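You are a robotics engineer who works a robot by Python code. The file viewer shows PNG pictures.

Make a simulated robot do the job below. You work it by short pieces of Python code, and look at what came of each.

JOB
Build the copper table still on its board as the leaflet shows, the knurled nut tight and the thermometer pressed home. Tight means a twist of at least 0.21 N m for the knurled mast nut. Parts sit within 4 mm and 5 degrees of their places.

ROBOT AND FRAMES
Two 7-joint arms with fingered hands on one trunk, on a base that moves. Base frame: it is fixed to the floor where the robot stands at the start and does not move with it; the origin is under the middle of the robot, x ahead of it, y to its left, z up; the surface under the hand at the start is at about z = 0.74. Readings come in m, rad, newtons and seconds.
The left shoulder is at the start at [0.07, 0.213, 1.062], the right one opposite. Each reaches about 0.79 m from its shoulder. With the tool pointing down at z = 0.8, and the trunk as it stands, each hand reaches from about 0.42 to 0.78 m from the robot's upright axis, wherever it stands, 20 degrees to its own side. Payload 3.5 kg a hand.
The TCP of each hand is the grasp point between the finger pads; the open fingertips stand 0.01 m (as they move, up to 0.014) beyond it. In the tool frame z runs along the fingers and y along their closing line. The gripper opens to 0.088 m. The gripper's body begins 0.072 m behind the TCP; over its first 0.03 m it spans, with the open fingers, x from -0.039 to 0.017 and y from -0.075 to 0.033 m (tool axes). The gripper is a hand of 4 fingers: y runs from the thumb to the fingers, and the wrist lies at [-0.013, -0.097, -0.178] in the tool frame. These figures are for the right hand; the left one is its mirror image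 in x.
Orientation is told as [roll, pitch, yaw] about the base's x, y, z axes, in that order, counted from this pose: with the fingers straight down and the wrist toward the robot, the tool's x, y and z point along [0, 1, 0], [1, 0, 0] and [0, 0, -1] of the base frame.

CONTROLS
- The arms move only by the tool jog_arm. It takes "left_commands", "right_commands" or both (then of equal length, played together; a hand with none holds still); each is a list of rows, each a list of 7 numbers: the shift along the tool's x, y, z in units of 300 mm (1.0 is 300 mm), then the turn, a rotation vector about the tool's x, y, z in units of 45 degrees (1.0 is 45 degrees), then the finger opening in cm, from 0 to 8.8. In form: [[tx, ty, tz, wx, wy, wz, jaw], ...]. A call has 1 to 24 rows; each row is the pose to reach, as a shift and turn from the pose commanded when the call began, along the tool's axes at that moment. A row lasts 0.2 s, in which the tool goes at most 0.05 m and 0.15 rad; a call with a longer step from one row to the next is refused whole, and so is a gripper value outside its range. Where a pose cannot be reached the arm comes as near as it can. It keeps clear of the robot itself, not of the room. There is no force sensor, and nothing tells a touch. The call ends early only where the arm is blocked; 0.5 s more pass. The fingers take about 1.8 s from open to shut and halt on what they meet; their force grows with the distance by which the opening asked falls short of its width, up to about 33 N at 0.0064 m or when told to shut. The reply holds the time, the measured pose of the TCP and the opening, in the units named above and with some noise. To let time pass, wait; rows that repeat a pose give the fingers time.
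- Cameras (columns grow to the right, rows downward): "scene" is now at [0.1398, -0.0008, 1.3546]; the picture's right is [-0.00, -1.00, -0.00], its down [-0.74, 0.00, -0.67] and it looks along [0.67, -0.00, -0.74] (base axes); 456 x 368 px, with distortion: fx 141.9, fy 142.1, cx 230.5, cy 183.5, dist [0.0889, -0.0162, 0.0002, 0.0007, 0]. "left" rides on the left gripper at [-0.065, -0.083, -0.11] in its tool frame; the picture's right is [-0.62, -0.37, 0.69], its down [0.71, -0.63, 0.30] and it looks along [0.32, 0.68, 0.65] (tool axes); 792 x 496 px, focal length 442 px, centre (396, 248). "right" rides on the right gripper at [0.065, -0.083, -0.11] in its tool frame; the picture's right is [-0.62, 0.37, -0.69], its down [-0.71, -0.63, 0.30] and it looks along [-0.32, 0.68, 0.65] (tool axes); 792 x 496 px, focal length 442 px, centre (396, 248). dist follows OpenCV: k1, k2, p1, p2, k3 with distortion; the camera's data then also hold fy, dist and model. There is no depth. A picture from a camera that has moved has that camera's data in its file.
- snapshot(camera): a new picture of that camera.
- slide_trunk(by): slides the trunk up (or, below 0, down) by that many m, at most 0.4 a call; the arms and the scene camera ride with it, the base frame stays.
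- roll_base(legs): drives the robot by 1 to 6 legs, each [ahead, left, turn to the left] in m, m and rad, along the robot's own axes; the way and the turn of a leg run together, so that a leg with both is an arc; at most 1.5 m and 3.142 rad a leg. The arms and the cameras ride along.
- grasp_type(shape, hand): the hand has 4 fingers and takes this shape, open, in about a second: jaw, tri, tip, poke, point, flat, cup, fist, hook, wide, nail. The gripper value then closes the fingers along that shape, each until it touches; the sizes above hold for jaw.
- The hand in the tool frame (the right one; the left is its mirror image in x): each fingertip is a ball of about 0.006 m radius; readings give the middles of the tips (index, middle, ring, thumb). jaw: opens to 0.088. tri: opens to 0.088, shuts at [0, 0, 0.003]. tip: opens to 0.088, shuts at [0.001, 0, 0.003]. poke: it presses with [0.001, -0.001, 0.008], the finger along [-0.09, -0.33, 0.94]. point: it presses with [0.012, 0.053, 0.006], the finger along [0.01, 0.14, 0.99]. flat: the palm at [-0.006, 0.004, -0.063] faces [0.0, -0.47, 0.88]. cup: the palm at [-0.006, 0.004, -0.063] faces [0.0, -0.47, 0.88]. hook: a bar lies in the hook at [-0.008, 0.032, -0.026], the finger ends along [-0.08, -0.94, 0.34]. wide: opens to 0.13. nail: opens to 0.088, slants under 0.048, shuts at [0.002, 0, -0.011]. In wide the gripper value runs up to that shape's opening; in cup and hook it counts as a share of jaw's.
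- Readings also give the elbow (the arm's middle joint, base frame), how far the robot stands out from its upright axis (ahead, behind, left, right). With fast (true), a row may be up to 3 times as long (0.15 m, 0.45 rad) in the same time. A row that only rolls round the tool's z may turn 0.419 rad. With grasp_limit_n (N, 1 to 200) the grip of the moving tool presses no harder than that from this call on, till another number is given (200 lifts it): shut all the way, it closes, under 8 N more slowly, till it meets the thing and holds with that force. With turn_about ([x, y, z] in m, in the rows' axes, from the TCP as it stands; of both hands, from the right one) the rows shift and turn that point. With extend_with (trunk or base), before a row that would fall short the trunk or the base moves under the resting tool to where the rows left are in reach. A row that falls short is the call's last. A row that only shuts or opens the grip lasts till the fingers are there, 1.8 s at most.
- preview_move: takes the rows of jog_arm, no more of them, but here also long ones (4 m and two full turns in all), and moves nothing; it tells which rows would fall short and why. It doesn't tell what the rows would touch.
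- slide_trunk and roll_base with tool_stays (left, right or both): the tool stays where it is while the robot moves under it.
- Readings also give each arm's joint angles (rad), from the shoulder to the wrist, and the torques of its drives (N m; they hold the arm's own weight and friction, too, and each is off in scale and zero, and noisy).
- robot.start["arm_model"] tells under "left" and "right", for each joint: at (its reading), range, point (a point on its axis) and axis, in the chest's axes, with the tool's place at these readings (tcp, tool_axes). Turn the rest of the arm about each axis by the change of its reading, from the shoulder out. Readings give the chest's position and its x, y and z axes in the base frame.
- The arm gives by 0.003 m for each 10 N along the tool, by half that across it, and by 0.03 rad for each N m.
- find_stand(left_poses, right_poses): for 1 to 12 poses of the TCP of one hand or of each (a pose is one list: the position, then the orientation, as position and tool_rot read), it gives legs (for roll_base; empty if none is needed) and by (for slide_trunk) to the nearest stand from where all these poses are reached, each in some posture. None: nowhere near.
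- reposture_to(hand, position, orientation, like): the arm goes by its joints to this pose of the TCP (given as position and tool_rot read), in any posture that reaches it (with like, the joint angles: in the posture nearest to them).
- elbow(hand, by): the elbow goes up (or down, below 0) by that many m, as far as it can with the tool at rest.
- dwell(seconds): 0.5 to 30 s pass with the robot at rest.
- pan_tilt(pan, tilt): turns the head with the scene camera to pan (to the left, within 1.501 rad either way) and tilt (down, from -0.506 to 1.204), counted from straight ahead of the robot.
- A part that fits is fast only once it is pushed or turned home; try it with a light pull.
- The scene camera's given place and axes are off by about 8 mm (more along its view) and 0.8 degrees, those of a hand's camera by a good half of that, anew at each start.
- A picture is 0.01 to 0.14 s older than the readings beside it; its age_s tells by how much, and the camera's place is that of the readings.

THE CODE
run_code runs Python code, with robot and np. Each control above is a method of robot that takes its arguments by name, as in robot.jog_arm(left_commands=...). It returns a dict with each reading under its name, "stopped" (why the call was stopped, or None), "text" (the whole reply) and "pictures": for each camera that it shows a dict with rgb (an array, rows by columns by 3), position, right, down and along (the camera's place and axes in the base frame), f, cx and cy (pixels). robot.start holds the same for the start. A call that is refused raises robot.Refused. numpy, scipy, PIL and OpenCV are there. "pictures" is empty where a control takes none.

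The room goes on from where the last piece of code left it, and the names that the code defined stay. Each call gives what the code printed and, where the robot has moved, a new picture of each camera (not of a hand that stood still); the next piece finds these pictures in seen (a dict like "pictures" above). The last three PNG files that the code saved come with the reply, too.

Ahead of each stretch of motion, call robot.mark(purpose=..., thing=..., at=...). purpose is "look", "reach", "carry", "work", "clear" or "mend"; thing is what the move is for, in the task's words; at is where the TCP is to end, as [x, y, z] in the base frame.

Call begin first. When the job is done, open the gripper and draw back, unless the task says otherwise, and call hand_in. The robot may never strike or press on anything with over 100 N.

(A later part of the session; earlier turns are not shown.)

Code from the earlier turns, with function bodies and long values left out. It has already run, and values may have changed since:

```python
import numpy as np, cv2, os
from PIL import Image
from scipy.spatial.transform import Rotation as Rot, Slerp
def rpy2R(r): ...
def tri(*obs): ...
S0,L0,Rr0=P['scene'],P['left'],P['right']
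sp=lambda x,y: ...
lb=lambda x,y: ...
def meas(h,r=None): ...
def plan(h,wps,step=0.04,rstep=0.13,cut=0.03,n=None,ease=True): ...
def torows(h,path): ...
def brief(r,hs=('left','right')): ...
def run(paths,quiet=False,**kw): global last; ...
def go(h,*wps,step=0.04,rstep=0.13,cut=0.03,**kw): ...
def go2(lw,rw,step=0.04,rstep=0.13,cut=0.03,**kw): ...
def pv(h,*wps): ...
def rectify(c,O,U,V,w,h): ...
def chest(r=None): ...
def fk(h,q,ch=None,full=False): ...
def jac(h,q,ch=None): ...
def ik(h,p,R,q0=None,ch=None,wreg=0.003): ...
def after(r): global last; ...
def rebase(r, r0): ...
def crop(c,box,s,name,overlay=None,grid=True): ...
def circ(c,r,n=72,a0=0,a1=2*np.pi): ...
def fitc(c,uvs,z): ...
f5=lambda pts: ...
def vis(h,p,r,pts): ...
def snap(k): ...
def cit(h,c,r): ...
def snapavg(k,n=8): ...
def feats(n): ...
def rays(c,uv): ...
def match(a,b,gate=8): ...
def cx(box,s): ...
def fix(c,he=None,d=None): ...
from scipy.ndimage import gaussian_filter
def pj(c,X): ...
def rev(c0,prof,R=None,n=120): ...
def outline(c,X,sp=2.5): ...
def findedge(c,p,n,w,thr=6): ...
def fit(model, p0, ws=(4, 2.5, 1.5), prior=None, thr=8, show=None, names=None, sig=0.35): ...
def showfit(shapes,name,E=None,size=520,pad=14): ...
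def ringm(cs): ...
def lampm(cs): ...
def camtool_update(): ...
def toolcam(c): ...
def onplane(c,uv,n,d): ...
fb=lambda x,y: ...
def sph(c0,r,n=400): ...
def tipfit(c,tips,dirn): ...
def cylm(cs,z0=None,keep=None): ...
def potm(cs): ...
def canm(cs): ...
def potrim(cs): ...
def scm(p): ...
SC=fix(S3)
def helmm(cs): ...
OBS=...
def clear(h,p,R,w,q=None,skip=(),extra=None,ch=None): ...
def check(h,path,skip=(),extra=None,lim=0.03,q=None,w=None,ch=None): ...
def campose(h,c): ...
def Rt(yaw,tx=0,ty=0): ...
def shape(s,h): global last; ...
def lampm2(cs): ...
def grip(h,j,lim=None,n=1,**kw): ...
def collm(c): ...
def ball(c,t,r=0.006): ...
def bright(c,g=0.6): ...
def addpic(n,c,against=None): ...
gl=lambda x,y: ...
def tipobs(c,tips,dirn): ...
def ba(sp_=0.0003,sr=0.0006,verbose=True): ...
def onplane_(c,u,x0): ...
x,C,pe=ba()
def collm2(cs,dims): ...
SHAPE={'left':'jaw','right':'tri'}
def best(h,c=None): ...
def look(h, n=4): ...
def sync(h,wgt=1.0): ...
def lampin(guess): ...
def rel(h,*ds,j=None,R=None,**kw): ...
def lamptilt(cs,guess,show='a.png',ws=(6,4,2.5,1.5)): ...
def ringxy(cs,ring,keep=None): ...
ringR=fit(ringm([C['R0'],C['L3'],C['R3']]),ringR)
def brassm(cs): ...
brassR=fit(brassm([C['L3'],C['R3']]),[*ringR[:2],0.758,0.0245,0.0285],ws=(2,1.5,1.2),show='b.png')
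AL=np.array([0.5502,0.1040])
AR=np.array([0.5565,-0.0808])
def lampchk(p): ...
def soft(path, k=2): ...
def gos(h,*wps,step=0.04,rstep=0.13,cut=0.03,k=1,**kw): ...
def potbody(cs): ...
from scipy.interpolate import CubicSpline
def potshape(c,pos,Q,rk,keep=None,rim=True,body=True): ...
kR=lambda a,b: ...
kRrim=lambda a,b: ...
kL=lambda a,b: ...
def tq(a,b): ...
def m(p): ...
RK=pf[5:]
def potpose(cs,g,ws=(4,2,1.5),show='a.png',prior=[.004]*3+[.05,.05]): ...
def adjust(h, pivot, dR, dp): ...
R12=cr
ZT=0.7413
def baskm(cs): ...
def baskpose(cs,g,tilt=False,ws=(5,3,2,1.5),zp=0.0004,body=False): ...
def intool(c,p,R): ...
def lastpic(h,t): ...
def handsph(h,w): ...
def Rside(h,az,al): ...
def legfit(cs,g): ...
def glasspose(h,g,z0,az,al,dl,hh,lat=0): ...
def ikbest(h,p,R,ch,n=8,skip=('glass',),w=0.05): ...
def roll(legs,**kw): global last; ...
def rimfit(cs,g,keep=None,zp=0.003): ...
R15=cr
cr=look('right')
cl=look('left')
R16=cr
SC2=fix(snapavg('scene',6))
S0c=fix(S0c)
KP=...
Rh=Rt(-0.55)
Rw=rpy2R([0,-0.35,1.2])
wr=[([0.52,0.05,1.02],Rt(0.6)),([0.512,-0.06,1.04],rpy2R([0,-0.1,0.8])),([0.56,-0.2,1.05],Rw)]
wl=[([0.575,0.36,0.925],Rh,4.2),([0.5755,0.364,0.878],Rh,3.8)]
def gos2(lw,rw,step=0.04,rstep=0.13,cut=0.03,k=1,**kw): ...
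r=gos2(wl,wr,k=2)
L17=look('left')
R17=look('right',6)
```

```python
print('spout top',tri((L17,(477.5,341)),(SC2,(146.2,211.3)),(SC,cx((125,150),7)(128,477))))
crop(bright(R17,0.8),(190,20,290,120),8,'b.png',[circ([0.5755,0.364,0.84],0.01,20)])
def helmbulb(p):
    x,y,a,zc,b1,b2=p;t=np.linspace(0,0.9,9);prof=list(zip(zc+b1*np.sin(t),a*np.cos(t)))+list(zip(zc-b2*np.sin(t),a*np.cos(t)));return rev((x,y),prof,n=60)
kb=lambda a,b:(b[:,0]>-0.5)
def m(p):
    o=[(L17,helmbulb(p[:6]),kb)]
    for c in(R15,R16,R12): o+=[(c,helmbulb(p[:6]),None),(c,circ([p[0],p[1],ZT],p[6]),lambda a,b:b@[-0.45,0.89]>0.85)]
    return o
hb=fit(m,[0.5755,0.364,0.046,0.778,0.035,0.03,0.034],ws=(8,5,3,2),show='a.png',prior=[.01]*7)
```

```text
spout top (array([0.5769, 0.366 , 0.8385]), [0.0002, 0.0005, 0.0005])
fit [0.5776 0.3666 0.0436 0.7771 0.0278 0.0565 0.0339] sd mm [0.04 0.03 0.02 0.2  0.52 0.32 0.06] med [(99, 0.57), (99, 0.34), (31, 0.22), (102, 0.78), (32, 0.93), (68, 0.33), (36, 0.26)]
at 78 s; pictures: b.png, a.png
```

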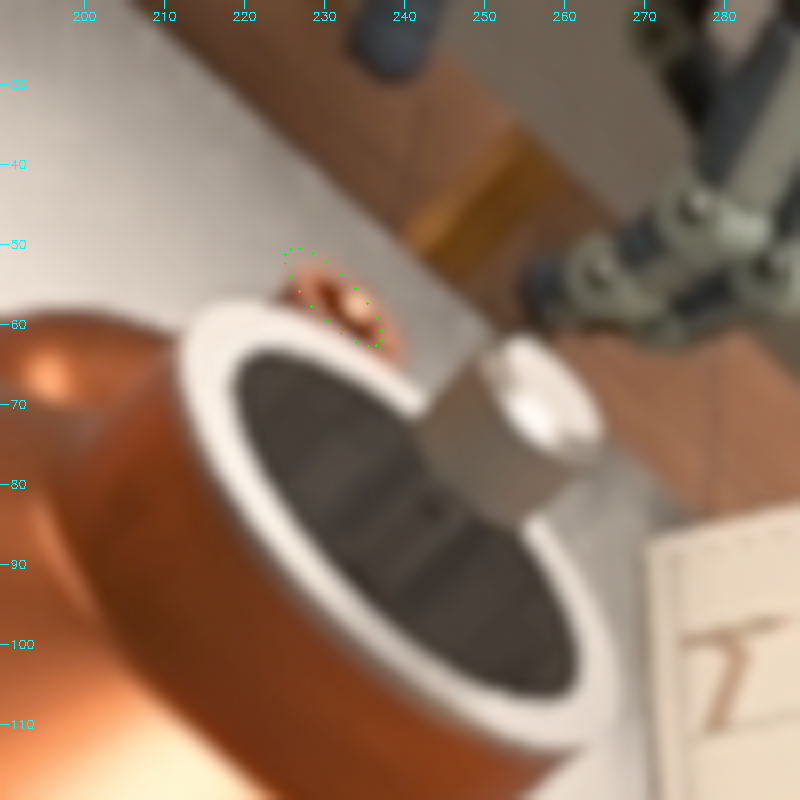

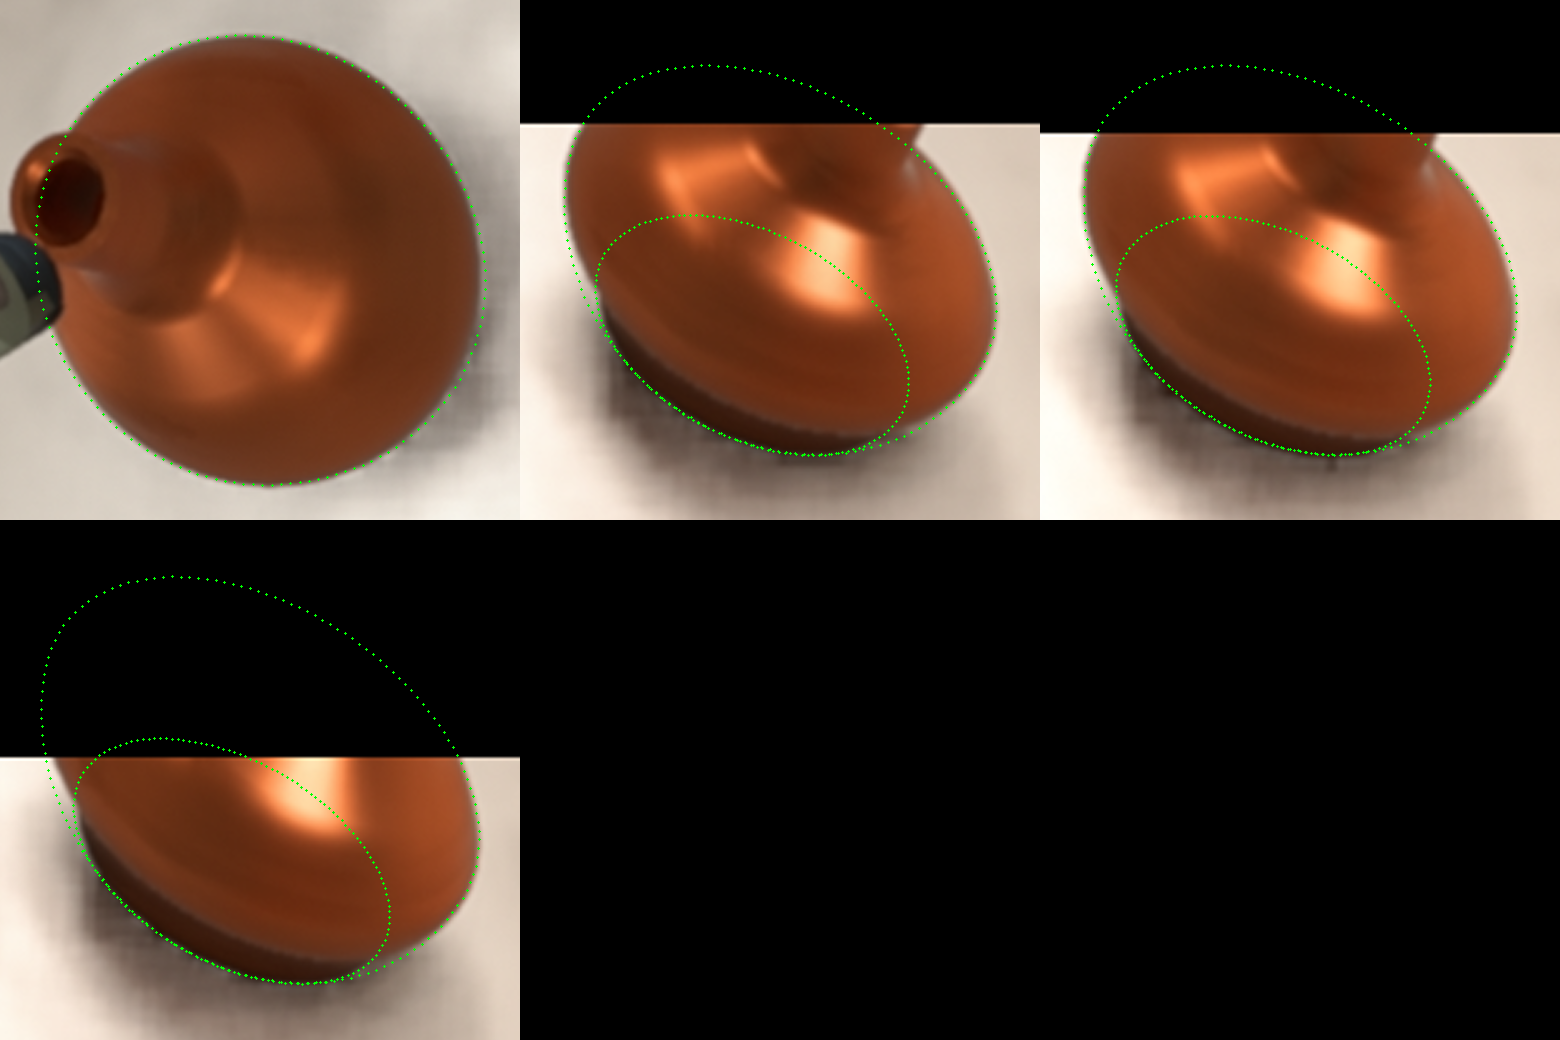

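```python
def m(p):
    x,y,zt,ro,z0=p
    return [(L17,rev((x,y),[(zt,ro),(z0,ro)]),lambda a,b:(b[:,0]<0.15)&~((a[:,1]>352)&(a[:,0]<480))),(R17,circ([x,y,zt],ro),lambda a,b:b@[0.6,-0.8]>0)]
hs=fit(m,[0.5774,0.3664,0.8385,0.0103,0.825],ws=(3,2,1.5),prior=[.0004,.0004,.003,.002,.0001],thr=4,show='b.png')
x_,y_=hs[:2]
crop(bright(L17,0.7),(445,300,565,410),9,'a.png',[circ([x_,y_,hs[2]],hs[3],50),(circ([x_,y_,0.822],hs[3],40),(0,255,255)),(circ([x_,y_,0.81],0.018,50),(255,255,0)),(circ([x_,y_,hs[2]],0.008,40),(255,0,255))]);
```

```text
fit [0.5782 0.3665 0.8364 0.0109 0.825 ] sd mm [0.21 0.06 0.3  0.07 0.1 ] med [(28, 0.13), (6, 0.67)]
at 78 s; pictures: b.png, a.png
```

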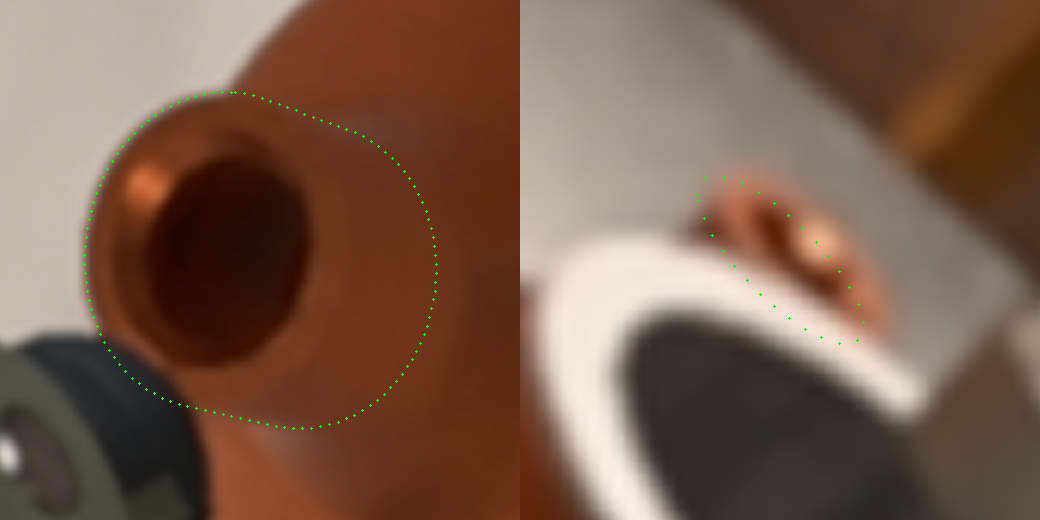

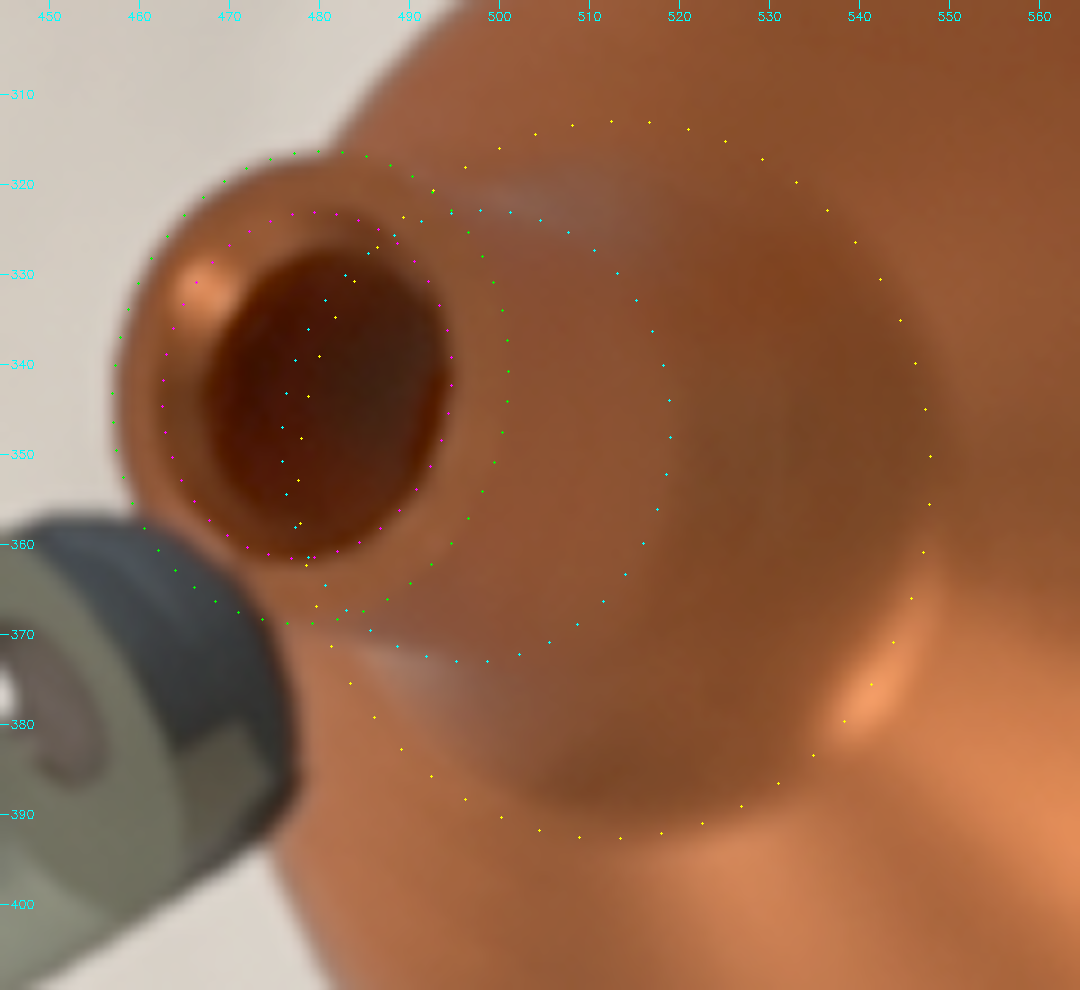

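```python
HT=0.837;HB=hb.copy()
def helmshape(c,pos,Q,own):
    a,zc,b1,b2=HB[2:6];t=np.linspace(0,0.9,9);prof=list(zip(zc-HT+b1*np.sin(t),a*np.cos(t)))+list(zip(zc-HT-b2*np.sin(t[:5]),a*np.cos(t[:5])))
    if own: return [(c,rev(pos,prof,Q,n=60),lambda a,b:b[:,0]>-0.2),(c,rev(pos,[(0,0.0107)],Q),lambda a,b:(b[:,0]<-0.2)&(b[:,1]<0.3)),(c,rev(pos,[(0,0.0077)],Q),lambda a,b:b[:,0]>0.5)]
def helmown(c,g,tilt=False,zp=0.0003,ws=(5,3,2,1.5)):
    return fit(lambda p:helmshape(c,p[:3],tq(p[3],p[4]),True),g,ws=ws,prior=[.005,.005,zp]+[.1 if tilt else 1e-4]*2,thr=4,show='a.png')
q=helmown(L17,[0.5778,0.3664,HT,0,0])
pg=np.array([q[0],q[1],0.8338])-Rh@[0,0.001,0]
r=gos('left',(pg+[0,0,0.02],Rh,3.3),(pg,Rh,3.1),step=0.016,cut=0.005,k=2)
cl=look('left');q=helmown(cl,[*q[:2],HT,0,0]);p,R=cl['tcp'];e=R.T@(q[:3]-p);print('spout top in tool',e*1e3,r['left_fingertips'])
if abs(e[0])<0.0014 and abs(e[1]-0.001)<0.002 and -0.005<e[2]<-0.0015:
    r=grip('left',0,14);cl=look('left');q=helmown(cl,q,True);p,R=cl['tcp'];print('spout top in tool',R.T@(q[:3]-p)*1e3)
```

```text
fit [ 0.5777  0.3666  0.8373  0.     -0.    ] sd mm [0.06 0.03 0.11 0.1  0.1 ] med [(85, 0.61), (18, 0.11), (15, 0.94)]
t 79.5 stopped None
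left [0.5793, 0.3671, 0.8338] [-0.002, 0.0, -0.546] w 0.0296 err mm [ 2.5 -0.   0. ] q [2.47, 1.428, 0.607, 1.899, 0.819, -0.145, -1.627] tq [6.62, -8.97, 6.29, -0.46, -0.8, -0.05, 0.0]
fit [ 0.5775  0.3668  0.8373  0.     -0.    ] sd mm [0.05 0.03 0.07 0.1  0.1 ] med [(72, 0.52), (23, 0.32), (18, 0.64)]
spout top in tool [-1.1976 -0.6662 -3.9978] [[-0.0072, 0.0205, 0.0037], [0.007, 0.0221, 0.0038], [0.0209, -0.0067, -0.0457], [0.0005, -0.0219, 0.0031]]
t 80.6 stopped None
left [0.5794, 0.3671, 0.8343] [0.001, 0.0, -0.548] w 0.0147 err mm [ 2.6 -0.   0.5] q [2.471, 1.428, 0.607, 1.899, 0.82, -0.145, -1.627] tq [7.17, -8.48, 6.03, -0.85, -0.52, -0.16, -0.02]
[[-0.0065, 0.0125, 0.0031], [0.0069, 0.0101, 0.004], [0.0209, -0.0067, -0.0457], [0.0007, -0.0191, 0.0031]]
fit [ 0.575   0.3674  0.8384  0.0073 -0.0177] sd mm [0.14 0.06 0.14 1.08 1.63] med [(79, 0.68), (23, 0.36), (17, 0.19)]
spout top in tool [-1.9923 -3.1641 -4.5886]
at 81 s; pictures: scene, left, a.png
```

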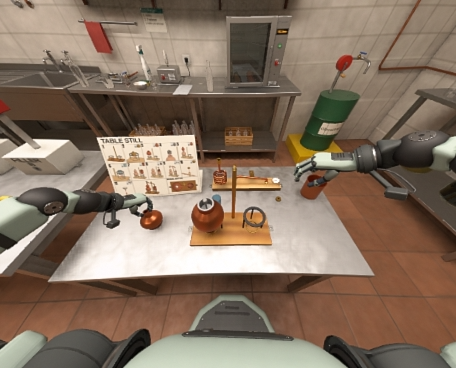

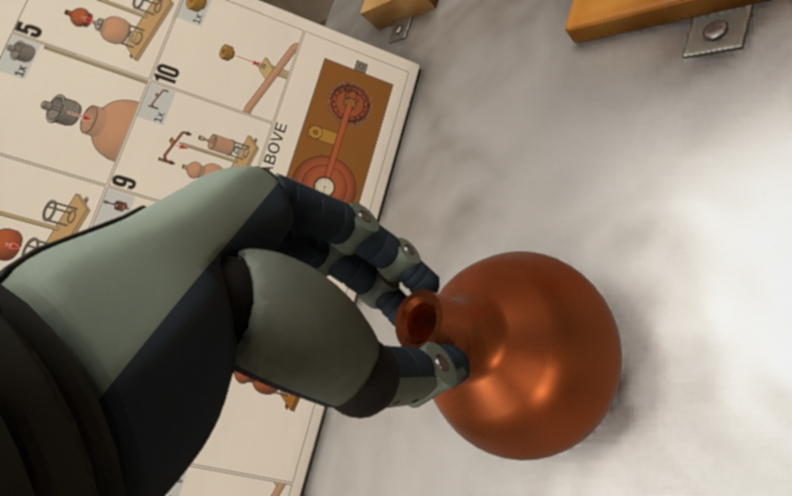

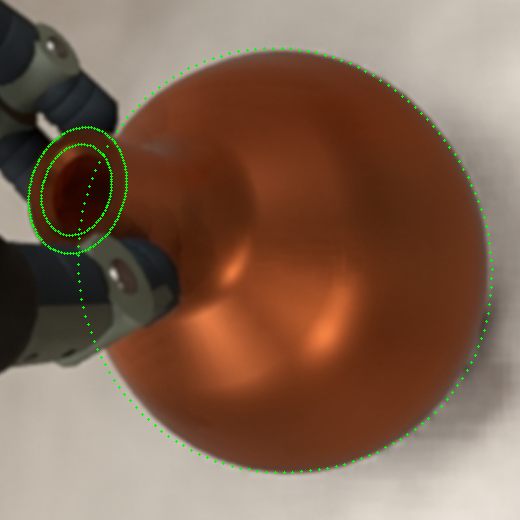

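```python
robot.mark(purpose='carry',thing='helmet',at=[0.5503,0.1043,1.02])
r=rel('left',[0,0,0.003],[0,0,0.011],[0,0,0.022],[0,0,0.035]);print(r['left_fingertips'])
cl=look('left');p,R=cl['tcp'];q=helmown(cl,[*(p+R@[-0.002,-0.003,-0.004]),0,0],True,zp=0.002);ht=R.T@(q[:3]-p);print('spout top in tool',ht*1e3)
wl=[([0.575,0.35,0.97],Rh),([0.555,0.24,1.075],Rh),([0.553,0.105,1.078],Rh),([0.553,0.105,1.058],Rh)]
OBS['knob']=(*AL,0,0.008,0.93,0.962)
check('left',plan('left',wl),skip=('helm','helmtop'),extra=np.array([[0,0,0.055,0.045],[0.025,0,0.085,0.01],[-0.025,0,0.085,0.01],[0,0.025,0.085,0.01],[0,-0.025,0.085,0.01]]),lim=0.05,w=0.016);pv('left',*wl);
```

```text
t 81.9 stopped None
left [0.5771, 0.3682, 0.8685] [0.001, 0.0, -0.548] w 0.0115 err mm [ 0.3  1.1 -0.3] q [2.564, 1.431, 0.649, 1.904, 0.941, -0.188, -1.6] tq [7.4, -10.21, 7.37, -1.38, -1.16, -0.12, 0.01]
[[-0.0081, 0.01, 0.0036], [0.008, 0.009, 0.0037], [0.0205, -0.0058, -0.054], [-0.0001, -0.0159, 0.0024]]
fit [ 0.5734  0.3677  0.8726  0.0322 -0.0354] sd mm [0.16 0.06 0.17 1.15 1.8 ] med [(83, 0.74), (23, 0.31), (17, 0.24)]
spout top in tool [-2.0439 -3.1635 -5.0716]
rows 12 ik err 0.0 limit margin 0.2 q end [ 2.63  0.69  1.16  2.07  0.99 -0.34 -0.59] [('knob', -4, 'held', 11), ('potneck', 23, 'held', 11), ('table', 46, 'held', 0)]
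every row is in reach
left fingertips at the last pose, as now bent (base frame): [[0.558, 0.094, 1.053], [0.566, 0.107, 1.055], [0.56, 0.126, 1.112], [0.54, 0.115, 1.055]]
at 82 s; pictures: scene, left, a.png
```

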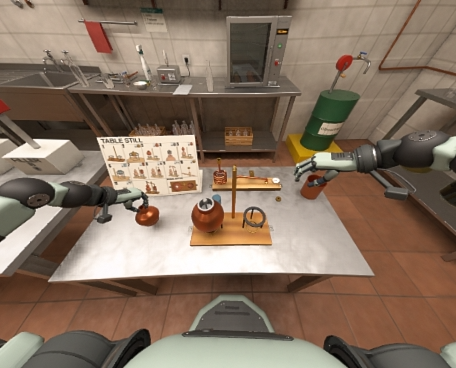

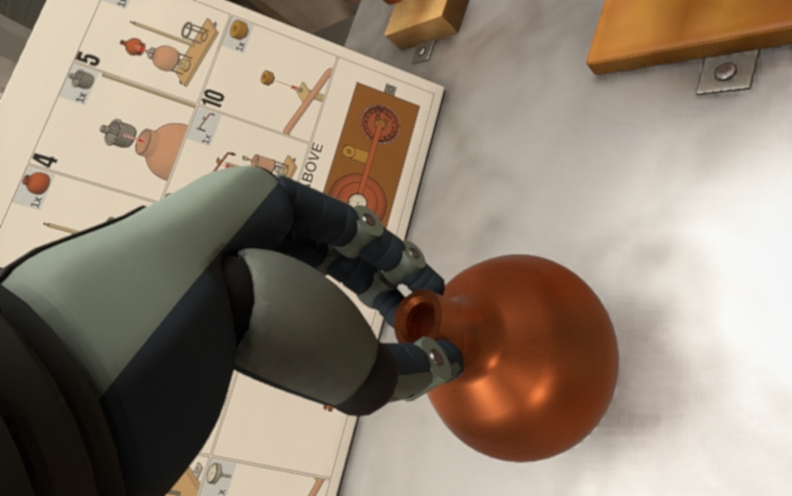

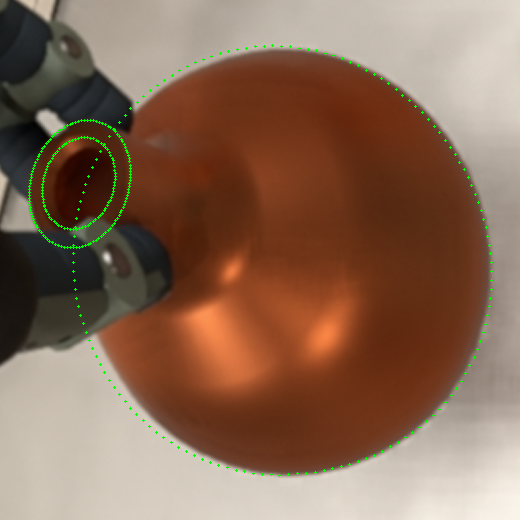

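```python
bt=R.T@(q[:3]+tq(*q[3:])@[0,0,-0.0957]-p);print('skirt in tool',bt*1e3)
tgt=np.array([0.5503,0.1043,0.950])-Rh@bt
wl=[([0.575,0.35,0.97],Rh),([0.555,0.24,1.078],Rh),(tgt+[0,0,0.038],Rh),(tgt,Rh)]
r=gos('left',*wl,step=0.033,cut=0.02,k=2);print(r['left_fingertips'])
cl=look('left');cr=look('right',6);p,R=cl['tcp'];sync('left',0)
q=helmown(cl,[*(p+R@ht),*q[3:]],True,zp=0.002)
crop(bright(cr,0.8),(180,0,380,150),7,'b.png',[rev(q[:3],[(-0.0957,0.034)],tq(*q[3:]),50),rev(q[:3],[(0,0.0107)],tq(*q[3:]),24),(circ([0.5503,0.1043,0.9374],0.029,50),(255,0,0))]);
```

```text
skirt in tool [ 2.3029 -1.8579 90.5207]
t 85.8 stopped None
left [0.5499, 0.0996, 1.0406] [0.003, 0.0, -0.548] w 0.0105 err mm [-0.8 -1.8  0.1] q [2.604, 0.703, 1.166, 2.129, 0.977, -0.288, -0.553] tq [9.53, -2.27, 5.34, -4.63, -0.49, 0.47, 0.05]
[[-0.0081, 0.01, 0.0036], [0.007, 0.0091, 0.0028], [0.0216, -0.0041, -0.0545], [0.0007, -0.0176, 0.0029]]
sync left [-0.8 -1.8 -0.4] [ 0.9 -0.6  0.6]
fit [ 0.5466  0.0994  1.0442  0.0172 -0.008 ] sd mm [0.15 0.06 0.15 1.2  1.67] med [(82, 0.71), (23, 0.24), (16, 0.27)]
at 86 s; pictures: scene, left, a.png, b.png
```

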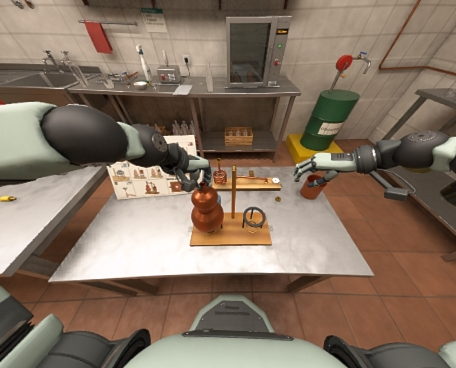

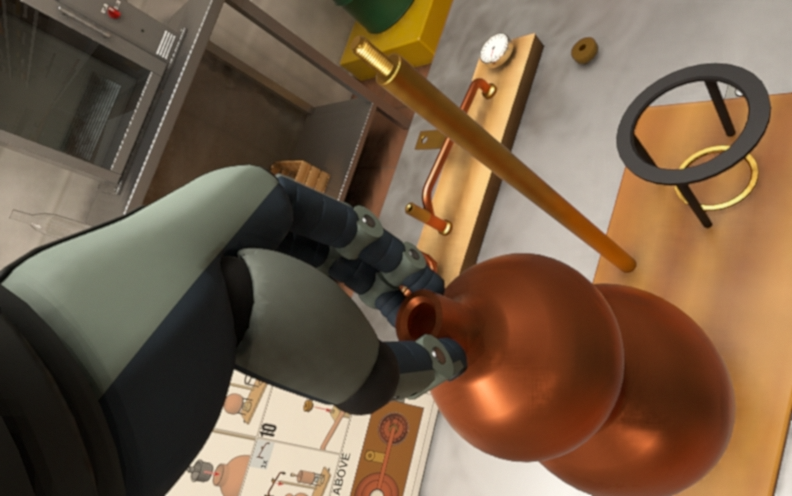

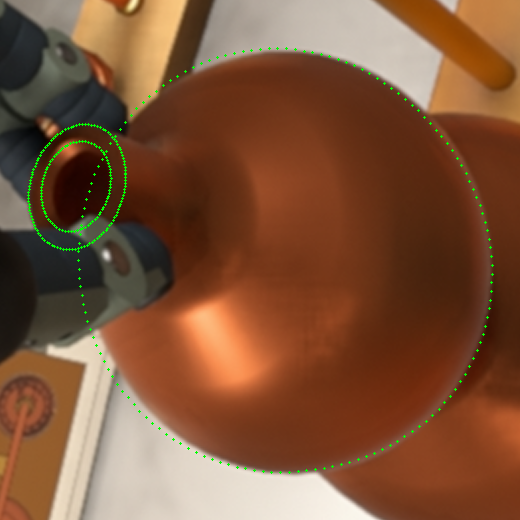

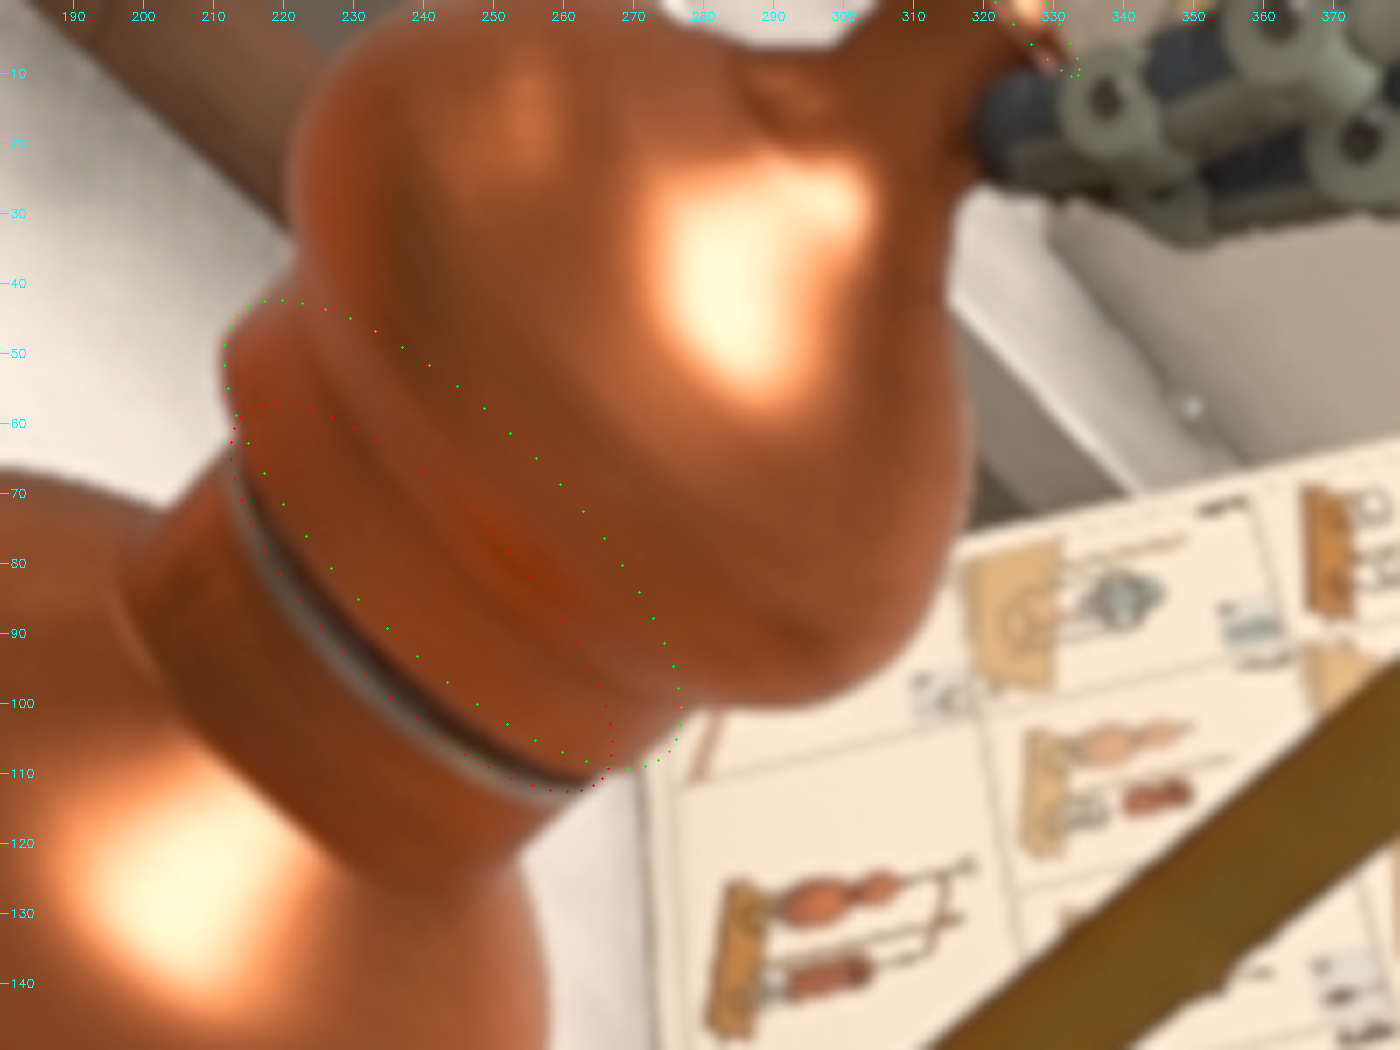

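```python
L18,R18=cl,cr
def side(c,X0,X1,lim=0.3):
    v=pj(c,X1)[0]-pj(c,X0)[0];v/=np.linalg.norm(v);return lambda a,b:np.abs(b@v)<lim
def upper(c,X0,X1,lim=-0.3):
    v=pj(c,X1)[0]-pj(c,X0)[0];v/=np.linalg.norm(v);return lambda a,b:(b@v)>lim
def mastshape(c,p,z0=0.80,stud=True):
    x,y,r_,zs,rs,zt=p;o=[(c,rev((x,y),[(z0,r_),(zs,r_)],n=36),side(c,[x,y,0.8],[x,y,1.0]))]
    if stud: o+=[(c,rev((x,y),[(zs+0.008,rs),(zt-0.001,rs),(zt,rs-0.0008)],n=36),upper(c,[x,y,0.8],[x,y,1.0]))]
    return o
print('stud top',tri((C['L0'],lb(596,618)),(R17,(413,78)),(L18,(362,46))),'shoulder',tri((C['L0'],lb(634,664)),(R17,(394,93)),(L18,(388,71))))
st=tri((C['L0'],lb(596,618)),(R17,(413,78)),(L18,(362,46)))[0];sh=tri((C['L0'],lb(634,664)),(R17,(394,93)),(L18,(388,71)))[0]
mast=fit(lambda p:mastshape(C['L0'],p)+mastshape(R17,p)+mastshape(L18,p)+mastshape(C['L3'],p,0.83,False)+mastshape(C['R3'],p,0.8,False),[st[0],st[1],0.008,sh[2],0.004,st[2]],ws=(4,2.5,1.5),show='a.png')
def tile(cs,X,hw=30,size=500,ov=None,g=0.8):
    out=[]
    for c in cs:
        u=pj(c,X)[0].round().astype(int);cc=dict(bright(c,g));cc['rgb']=cv2.copyMakeBorder(cc['rgb'],0,200,0,200,0)
        x0,y0=max(u[0]-hw,0),max(u[1]-hw,0);out.append(crop(cc,(x0,y0,x0+2*hw,y0+2*hw),size/(2*hw),None,ov)[:size,:size])
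    return np.hstack(out)
Image.fromarray(tile([C['L0'],R17,L18],[*mast[:2],mast[3]+0.005],35,490,[circ([*mast[:2],mast[3]],mast[2],24),circ([*mast[:2],mast[5]],mast[4],16)])).save('b.png')
```

```text
stud top (array([0.6016, 0.0039, 1.0735]), [0.0006, 0.0012, 0.0016]) shoulder (array([0.6014, 0.0046, 1.0569]), [0.0004, 0.0012, 0.0008])
fit [0.6017 0.0039 0.0072 1.0594 0.0027 1.0763] sd mm [0.02 0.01 0.01 0.79 0.05 0.14] med [(115, 0.47), (14, 0.49), (140, 1.29), (15, 0.96), (131, 0.22), (20, 0.76), (113, 0.37), (102, 0.18)]
at 86 s; pictures: a.png, b.png
```

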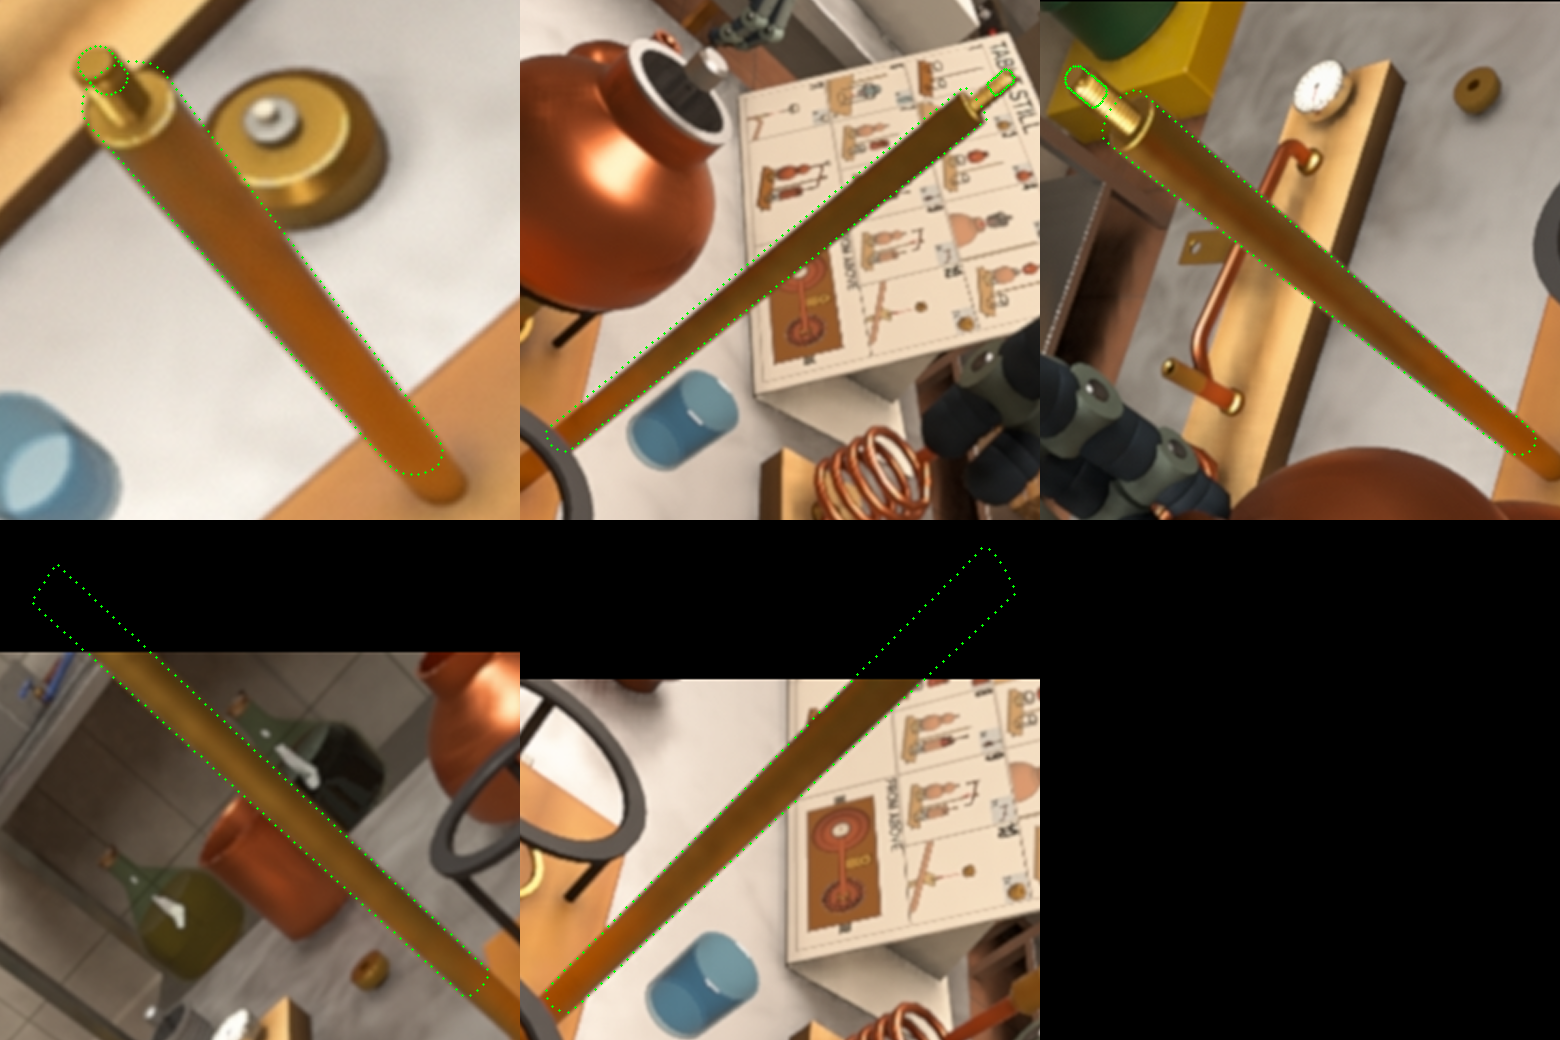

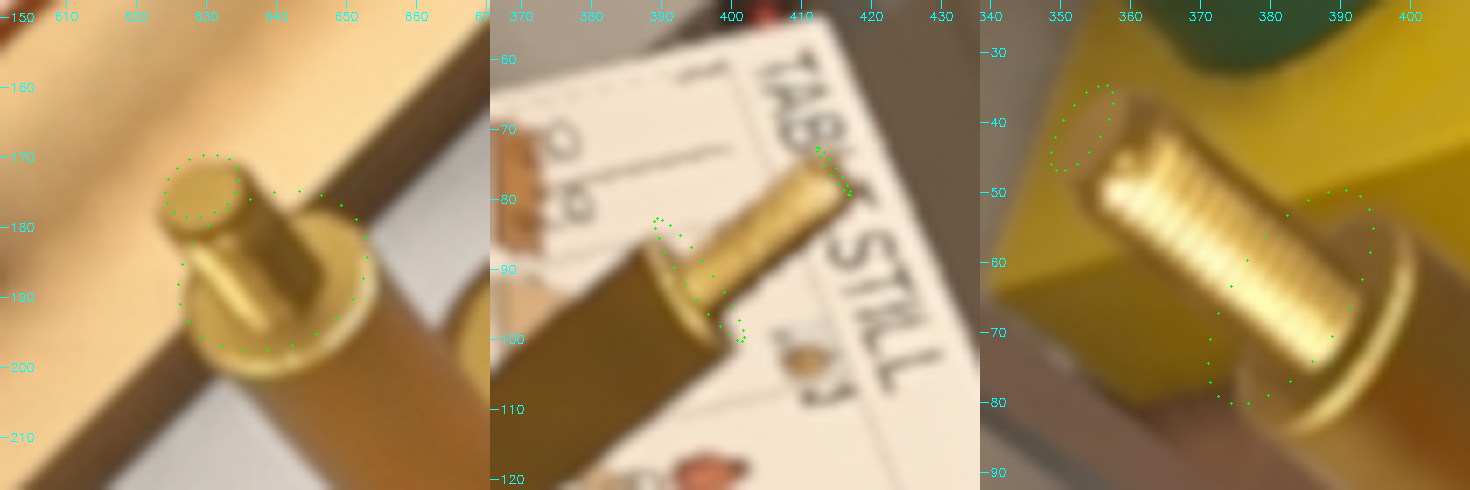

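```python
mast=np.array([0.6017,0.0039,0.0071,1.056,0.003,1.075]);OBS['mast']=(0.6017,0.0039,0,0.0075,0.757,1.075)
def nudge(c,d):
    M=np.array([c['right'],c['down'],c['along']]).T;M2=M@Rot.from_rotvec(d[3:]).as_matrix();o=dict(c);o.update(position=c['position']+M@d[:3],right=M2[:,0],down=M2[:,1],along=M2[:,2]);return o
def prep(c):
    if '_f' not in c: c['_f']=gaussian_filter(c['rgb'].astype(float),(0.5,0.5,0))
    return c
def ringshape(c,rg,keep=None): return [(c,rev(rg[:2],[(rg[2],rg[4]),(rg[2]-.004,rg[4])]),keep),(c,[circ(rg[:3],rg[3],120),circ([rg[0],rg[1],rg[2]-.004],rg[3],120)],keep)]
def register(c,shapes,ws=(3,2,1.5),show=None,pr=(0.001,0.002)):
    prep(c);d=fit(lambda p:shapes(nudge(c,p)),np.zeros(6),ws=ws,prior=[pr[0]/3]*3+[pr[1]/3]*3,show=show);return nudge(c,d)
potP=np.array([0.5503,0.1045,0.9354,0,0])
R18r=register(R18,lambda c:ringshape(c,ringR)+mastshape(c,mast,0.86)+[(c,circ(brassR[:3],brassR[4]),None)]+potshape(c,potP[:3],np.eye(3),RK,lambda a,b:b@[0.7,-0.7]<0.3,rim=False))
L18r=register(L18,lambda c:ringshape(c,ringR)+mastshape(c,mast,0.78)+[(c,circ(brassR[:3],brassR[4]),None)]+potshape(c,potP[:3],np.eye(3),RK,lambda a,b:a[:,0]>630,rim=False))
HH=np.array([0.018,0.024,0.032,0.040,0.048,0.056,0.064]);
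def helmfull(c,pos,Q,rk,rs,mode):
    hs=np.linspace(0.018,0.064,20);prof=list(zip(hs-0.0957,CubicSpline(HH,rk)(hs)));bulb=rev(pos,prof,Q,n=60);sk=rev(pos,[(-0.0957,rs),(-0.0957+0.012,rs)],Q)
    v=pj(c,pos+Q@[0,0,0.0])[0]-pj(c,pos+Q@[0,0,-0.05])[0];v/=np.linalg.norm(v)
    if mode=='own': return [(c,bulb,lambda a,b:b[:,0]>-0.45),(c,rev(pos,[(0,0.0107)],Q),lambda a,b:(b[:,0]<-0.2)&(b[:,1]<0.3))]
    return [(c,bulb,lambda a,b:np.abs(b@v)<0.6),(c,sk,lambda a,b:b@v<0.1)]
def m(p):
    rk=p[8:];rs=p[7];o=[]
    o+=helmfull(L17,np.array([p[5],p[6],HT]),np.eye(3),rk,rs,'own')
    for c in(R15,R16,R12): o+=[(lambda s:(s[0],s[1],s[2] if i==0 else (lambda a,b:b@[-0.45,0.89]>0.85)))(s) for i,s in enumerate(helmfull(c,np.array([p[5],p[6],HT]),np.eye(3),rk,rs,'far'))]
    o+=helmfull(L18r,p[:3],tq(p[3],p[4]),rk,rs,'own')+helmfull(R18r,p[:3],tq(p[3],p[4]),rk,rs,'far');return o
hf=fit(m,[*q,0.5777,0.3666,0.034,0.036,0.041,0.0437,0.043,0.040,0.034,0.026],ws=(4,3,2,1.5),prior=[.004]*3+[.05]*2+[.002]*3+[.005]*7,show='a.png',thr=6)
HRK=hf[8:];HRS=hf[7];sk=hf[:3]+tq(*hf[3:5])@[0,0,-0.0957];print('skirt',sk,'tilt',np.degrees(hf[3:5]))
```

```text
fit [ 0.0011 -0.0001 -0.0006 -0.0002 -0.0017  0.0005] sd mm [0.14 0.13 0.11 0.35 0.34 0.17] med [(142, 0.22), (118, 0.23), (138, 0.11), (16, 0.88), (70, 0.47), (82, 0.51)]
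fit [-0.0017 -0.0008 -0.0008 -0.001   0.0018  0.0001] sd mm [0.11 0.1  0.08 0.3  0.29 0.17] med [(149, 0.21), (126, 0.32), (134, 0.17), (25, 1.31), (72, 0.19), (60, 0.19)]
fit [ 0.5483  0.1012  1.0431 -0.0159  0.0199  0.5777  0.3665  0.0338  0.0355  0.0419  0.0438  0.043   0.0387  0.035   0.0251] sd mm [0.16 0.1  0.11 1.65 2.63 0.03 0.02 0.05 0.8  0.09 0.03 0.04 0.25 0.18 3.18] med [(95, 0.14), (18, 0.46), (35, 0.17), (31, 0.17), (33, 0.13), (31, 0.96), (21, 0.15), (36, 0.21), (98, 0.19), (19, 0.56), (27, 0.2), (48, 1.15)]
skirt [0.5464 0.0997 0.9475] tilt [-0.9093  1.1402]
at 86 s; pictures: a.png
```

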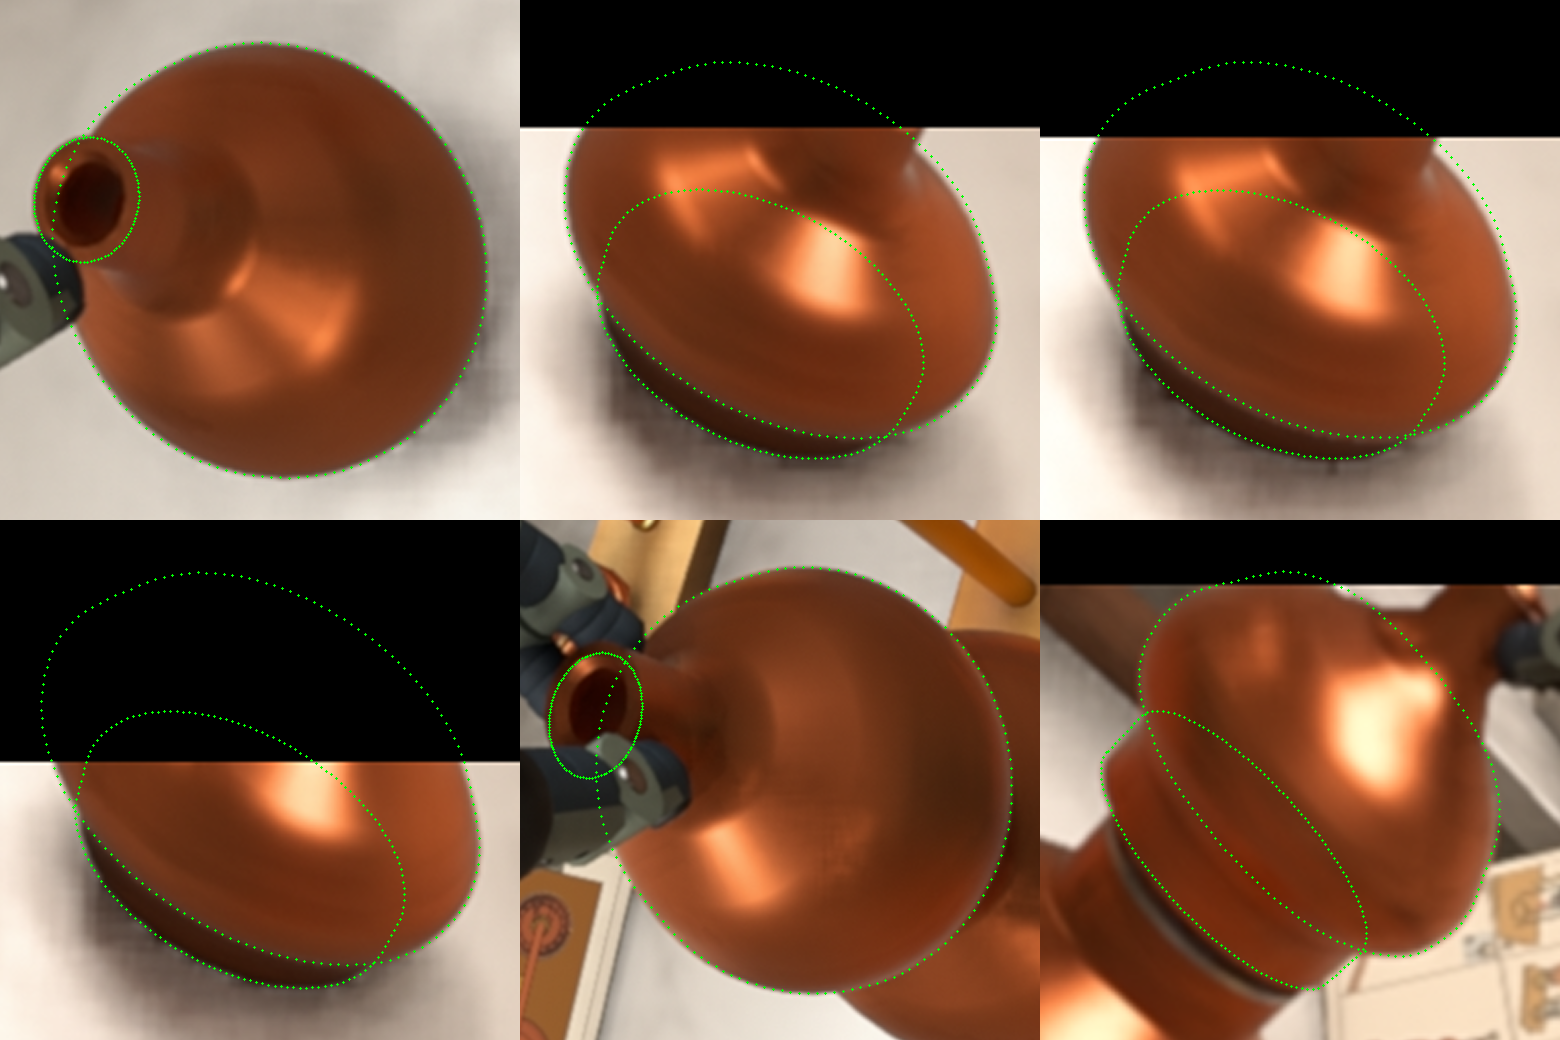

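```python
def bore(c,pos,Q,b): return (c,[rev(pos,[(0,b[0])],Q),rev(pos,[(-b[2],b[1])],Q)],None)
BO=fit(lambda p:[bore(L17,[0.5777,0.3665,HT],np.eye(3),p)],[0.008,0.0068,0.003],ws=(2.5,1.5),thr=4,show='c.png')
def helmfull(c,pos,Q,mode,skirt=True):
    hs=np.linspace(0.018,0.064,20);prof=list(zip(hs-0.0957,CubicSpline(HH,HRK)(hs)));bulb=rev(pos,prof,Q,n=60);sk=rev(pos,[(-0.0957,HRS),(-0.0957+0.012,HRS)],Q)
    v=pj(c,pos+Q@[0,0,0.0])[0]-pj(c,pos+Q@[0,0,-0.05])[0];v/=np.linalg.norm(v)
    if mode=='own': b=bore(c,pos,Q,BO);return [(c,bulb,lambda a,b:b[:,0]>-0.45),(b[0],b[1],lambda a,b:b[:,1]<0.7)]
    return [(c,bulb,lambda a,b:np.abs(b@v)<0.5)]+([(c,sk,lambda a,b:b@v<0.1)] if skirt else [])
def helmpose(cl,cr,g,ws=(4,3,2,1.5)):
    q=fit(lambda p:helmfull(cl,p[:3],tq(p[3],p[4]),'own')+helmfull(cr,p[:3],tq(p[3],p[4]),'far'),g,ws=ws,prior=[.004]*3+[.05]*2,show='a.png',thr=5)
    sk=q[:3]+tq(*q[3:5])@[0,0,-0.0957];print('skirt',sk,'tilt',np.degrees(q[3:5]));return q,sk
q1,sk1=helmpose(L18,R18r,[0.5466,0.0994,1.0442,0.01,-0.005]);q2,sk2=helmpose(L18r,R18r,q1)
```

```text
fit [0.008  0.007  0.0022] sd mm [0.05 0.06 0.11] med [(40, 0.16)]
fit [0.5484 0.0999 1.0422 0.0056 0.0302] sd mm [0.07 0.06 0.06 0.98 1.08] med [(96, 0.19), (36, 0.41), (23, 0.8), (46, 0.21)]
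skirt [0.5455 0.1004 0.9465] tilt [0.3188 1.73  ]
fit [0.5494 0.0999 1.0432 0.0048 0.039 ] sd mm [0.1  0.06 0.1  1.01 1.38] med [(97, 0.16), (39, 0.52), (24, 0.31), (49, 1.2)]
skirt [0.5457 0.1003 0.9476] tilt [0.2741 2.2327]
at 86 s; pictures: c.png, a.png
```

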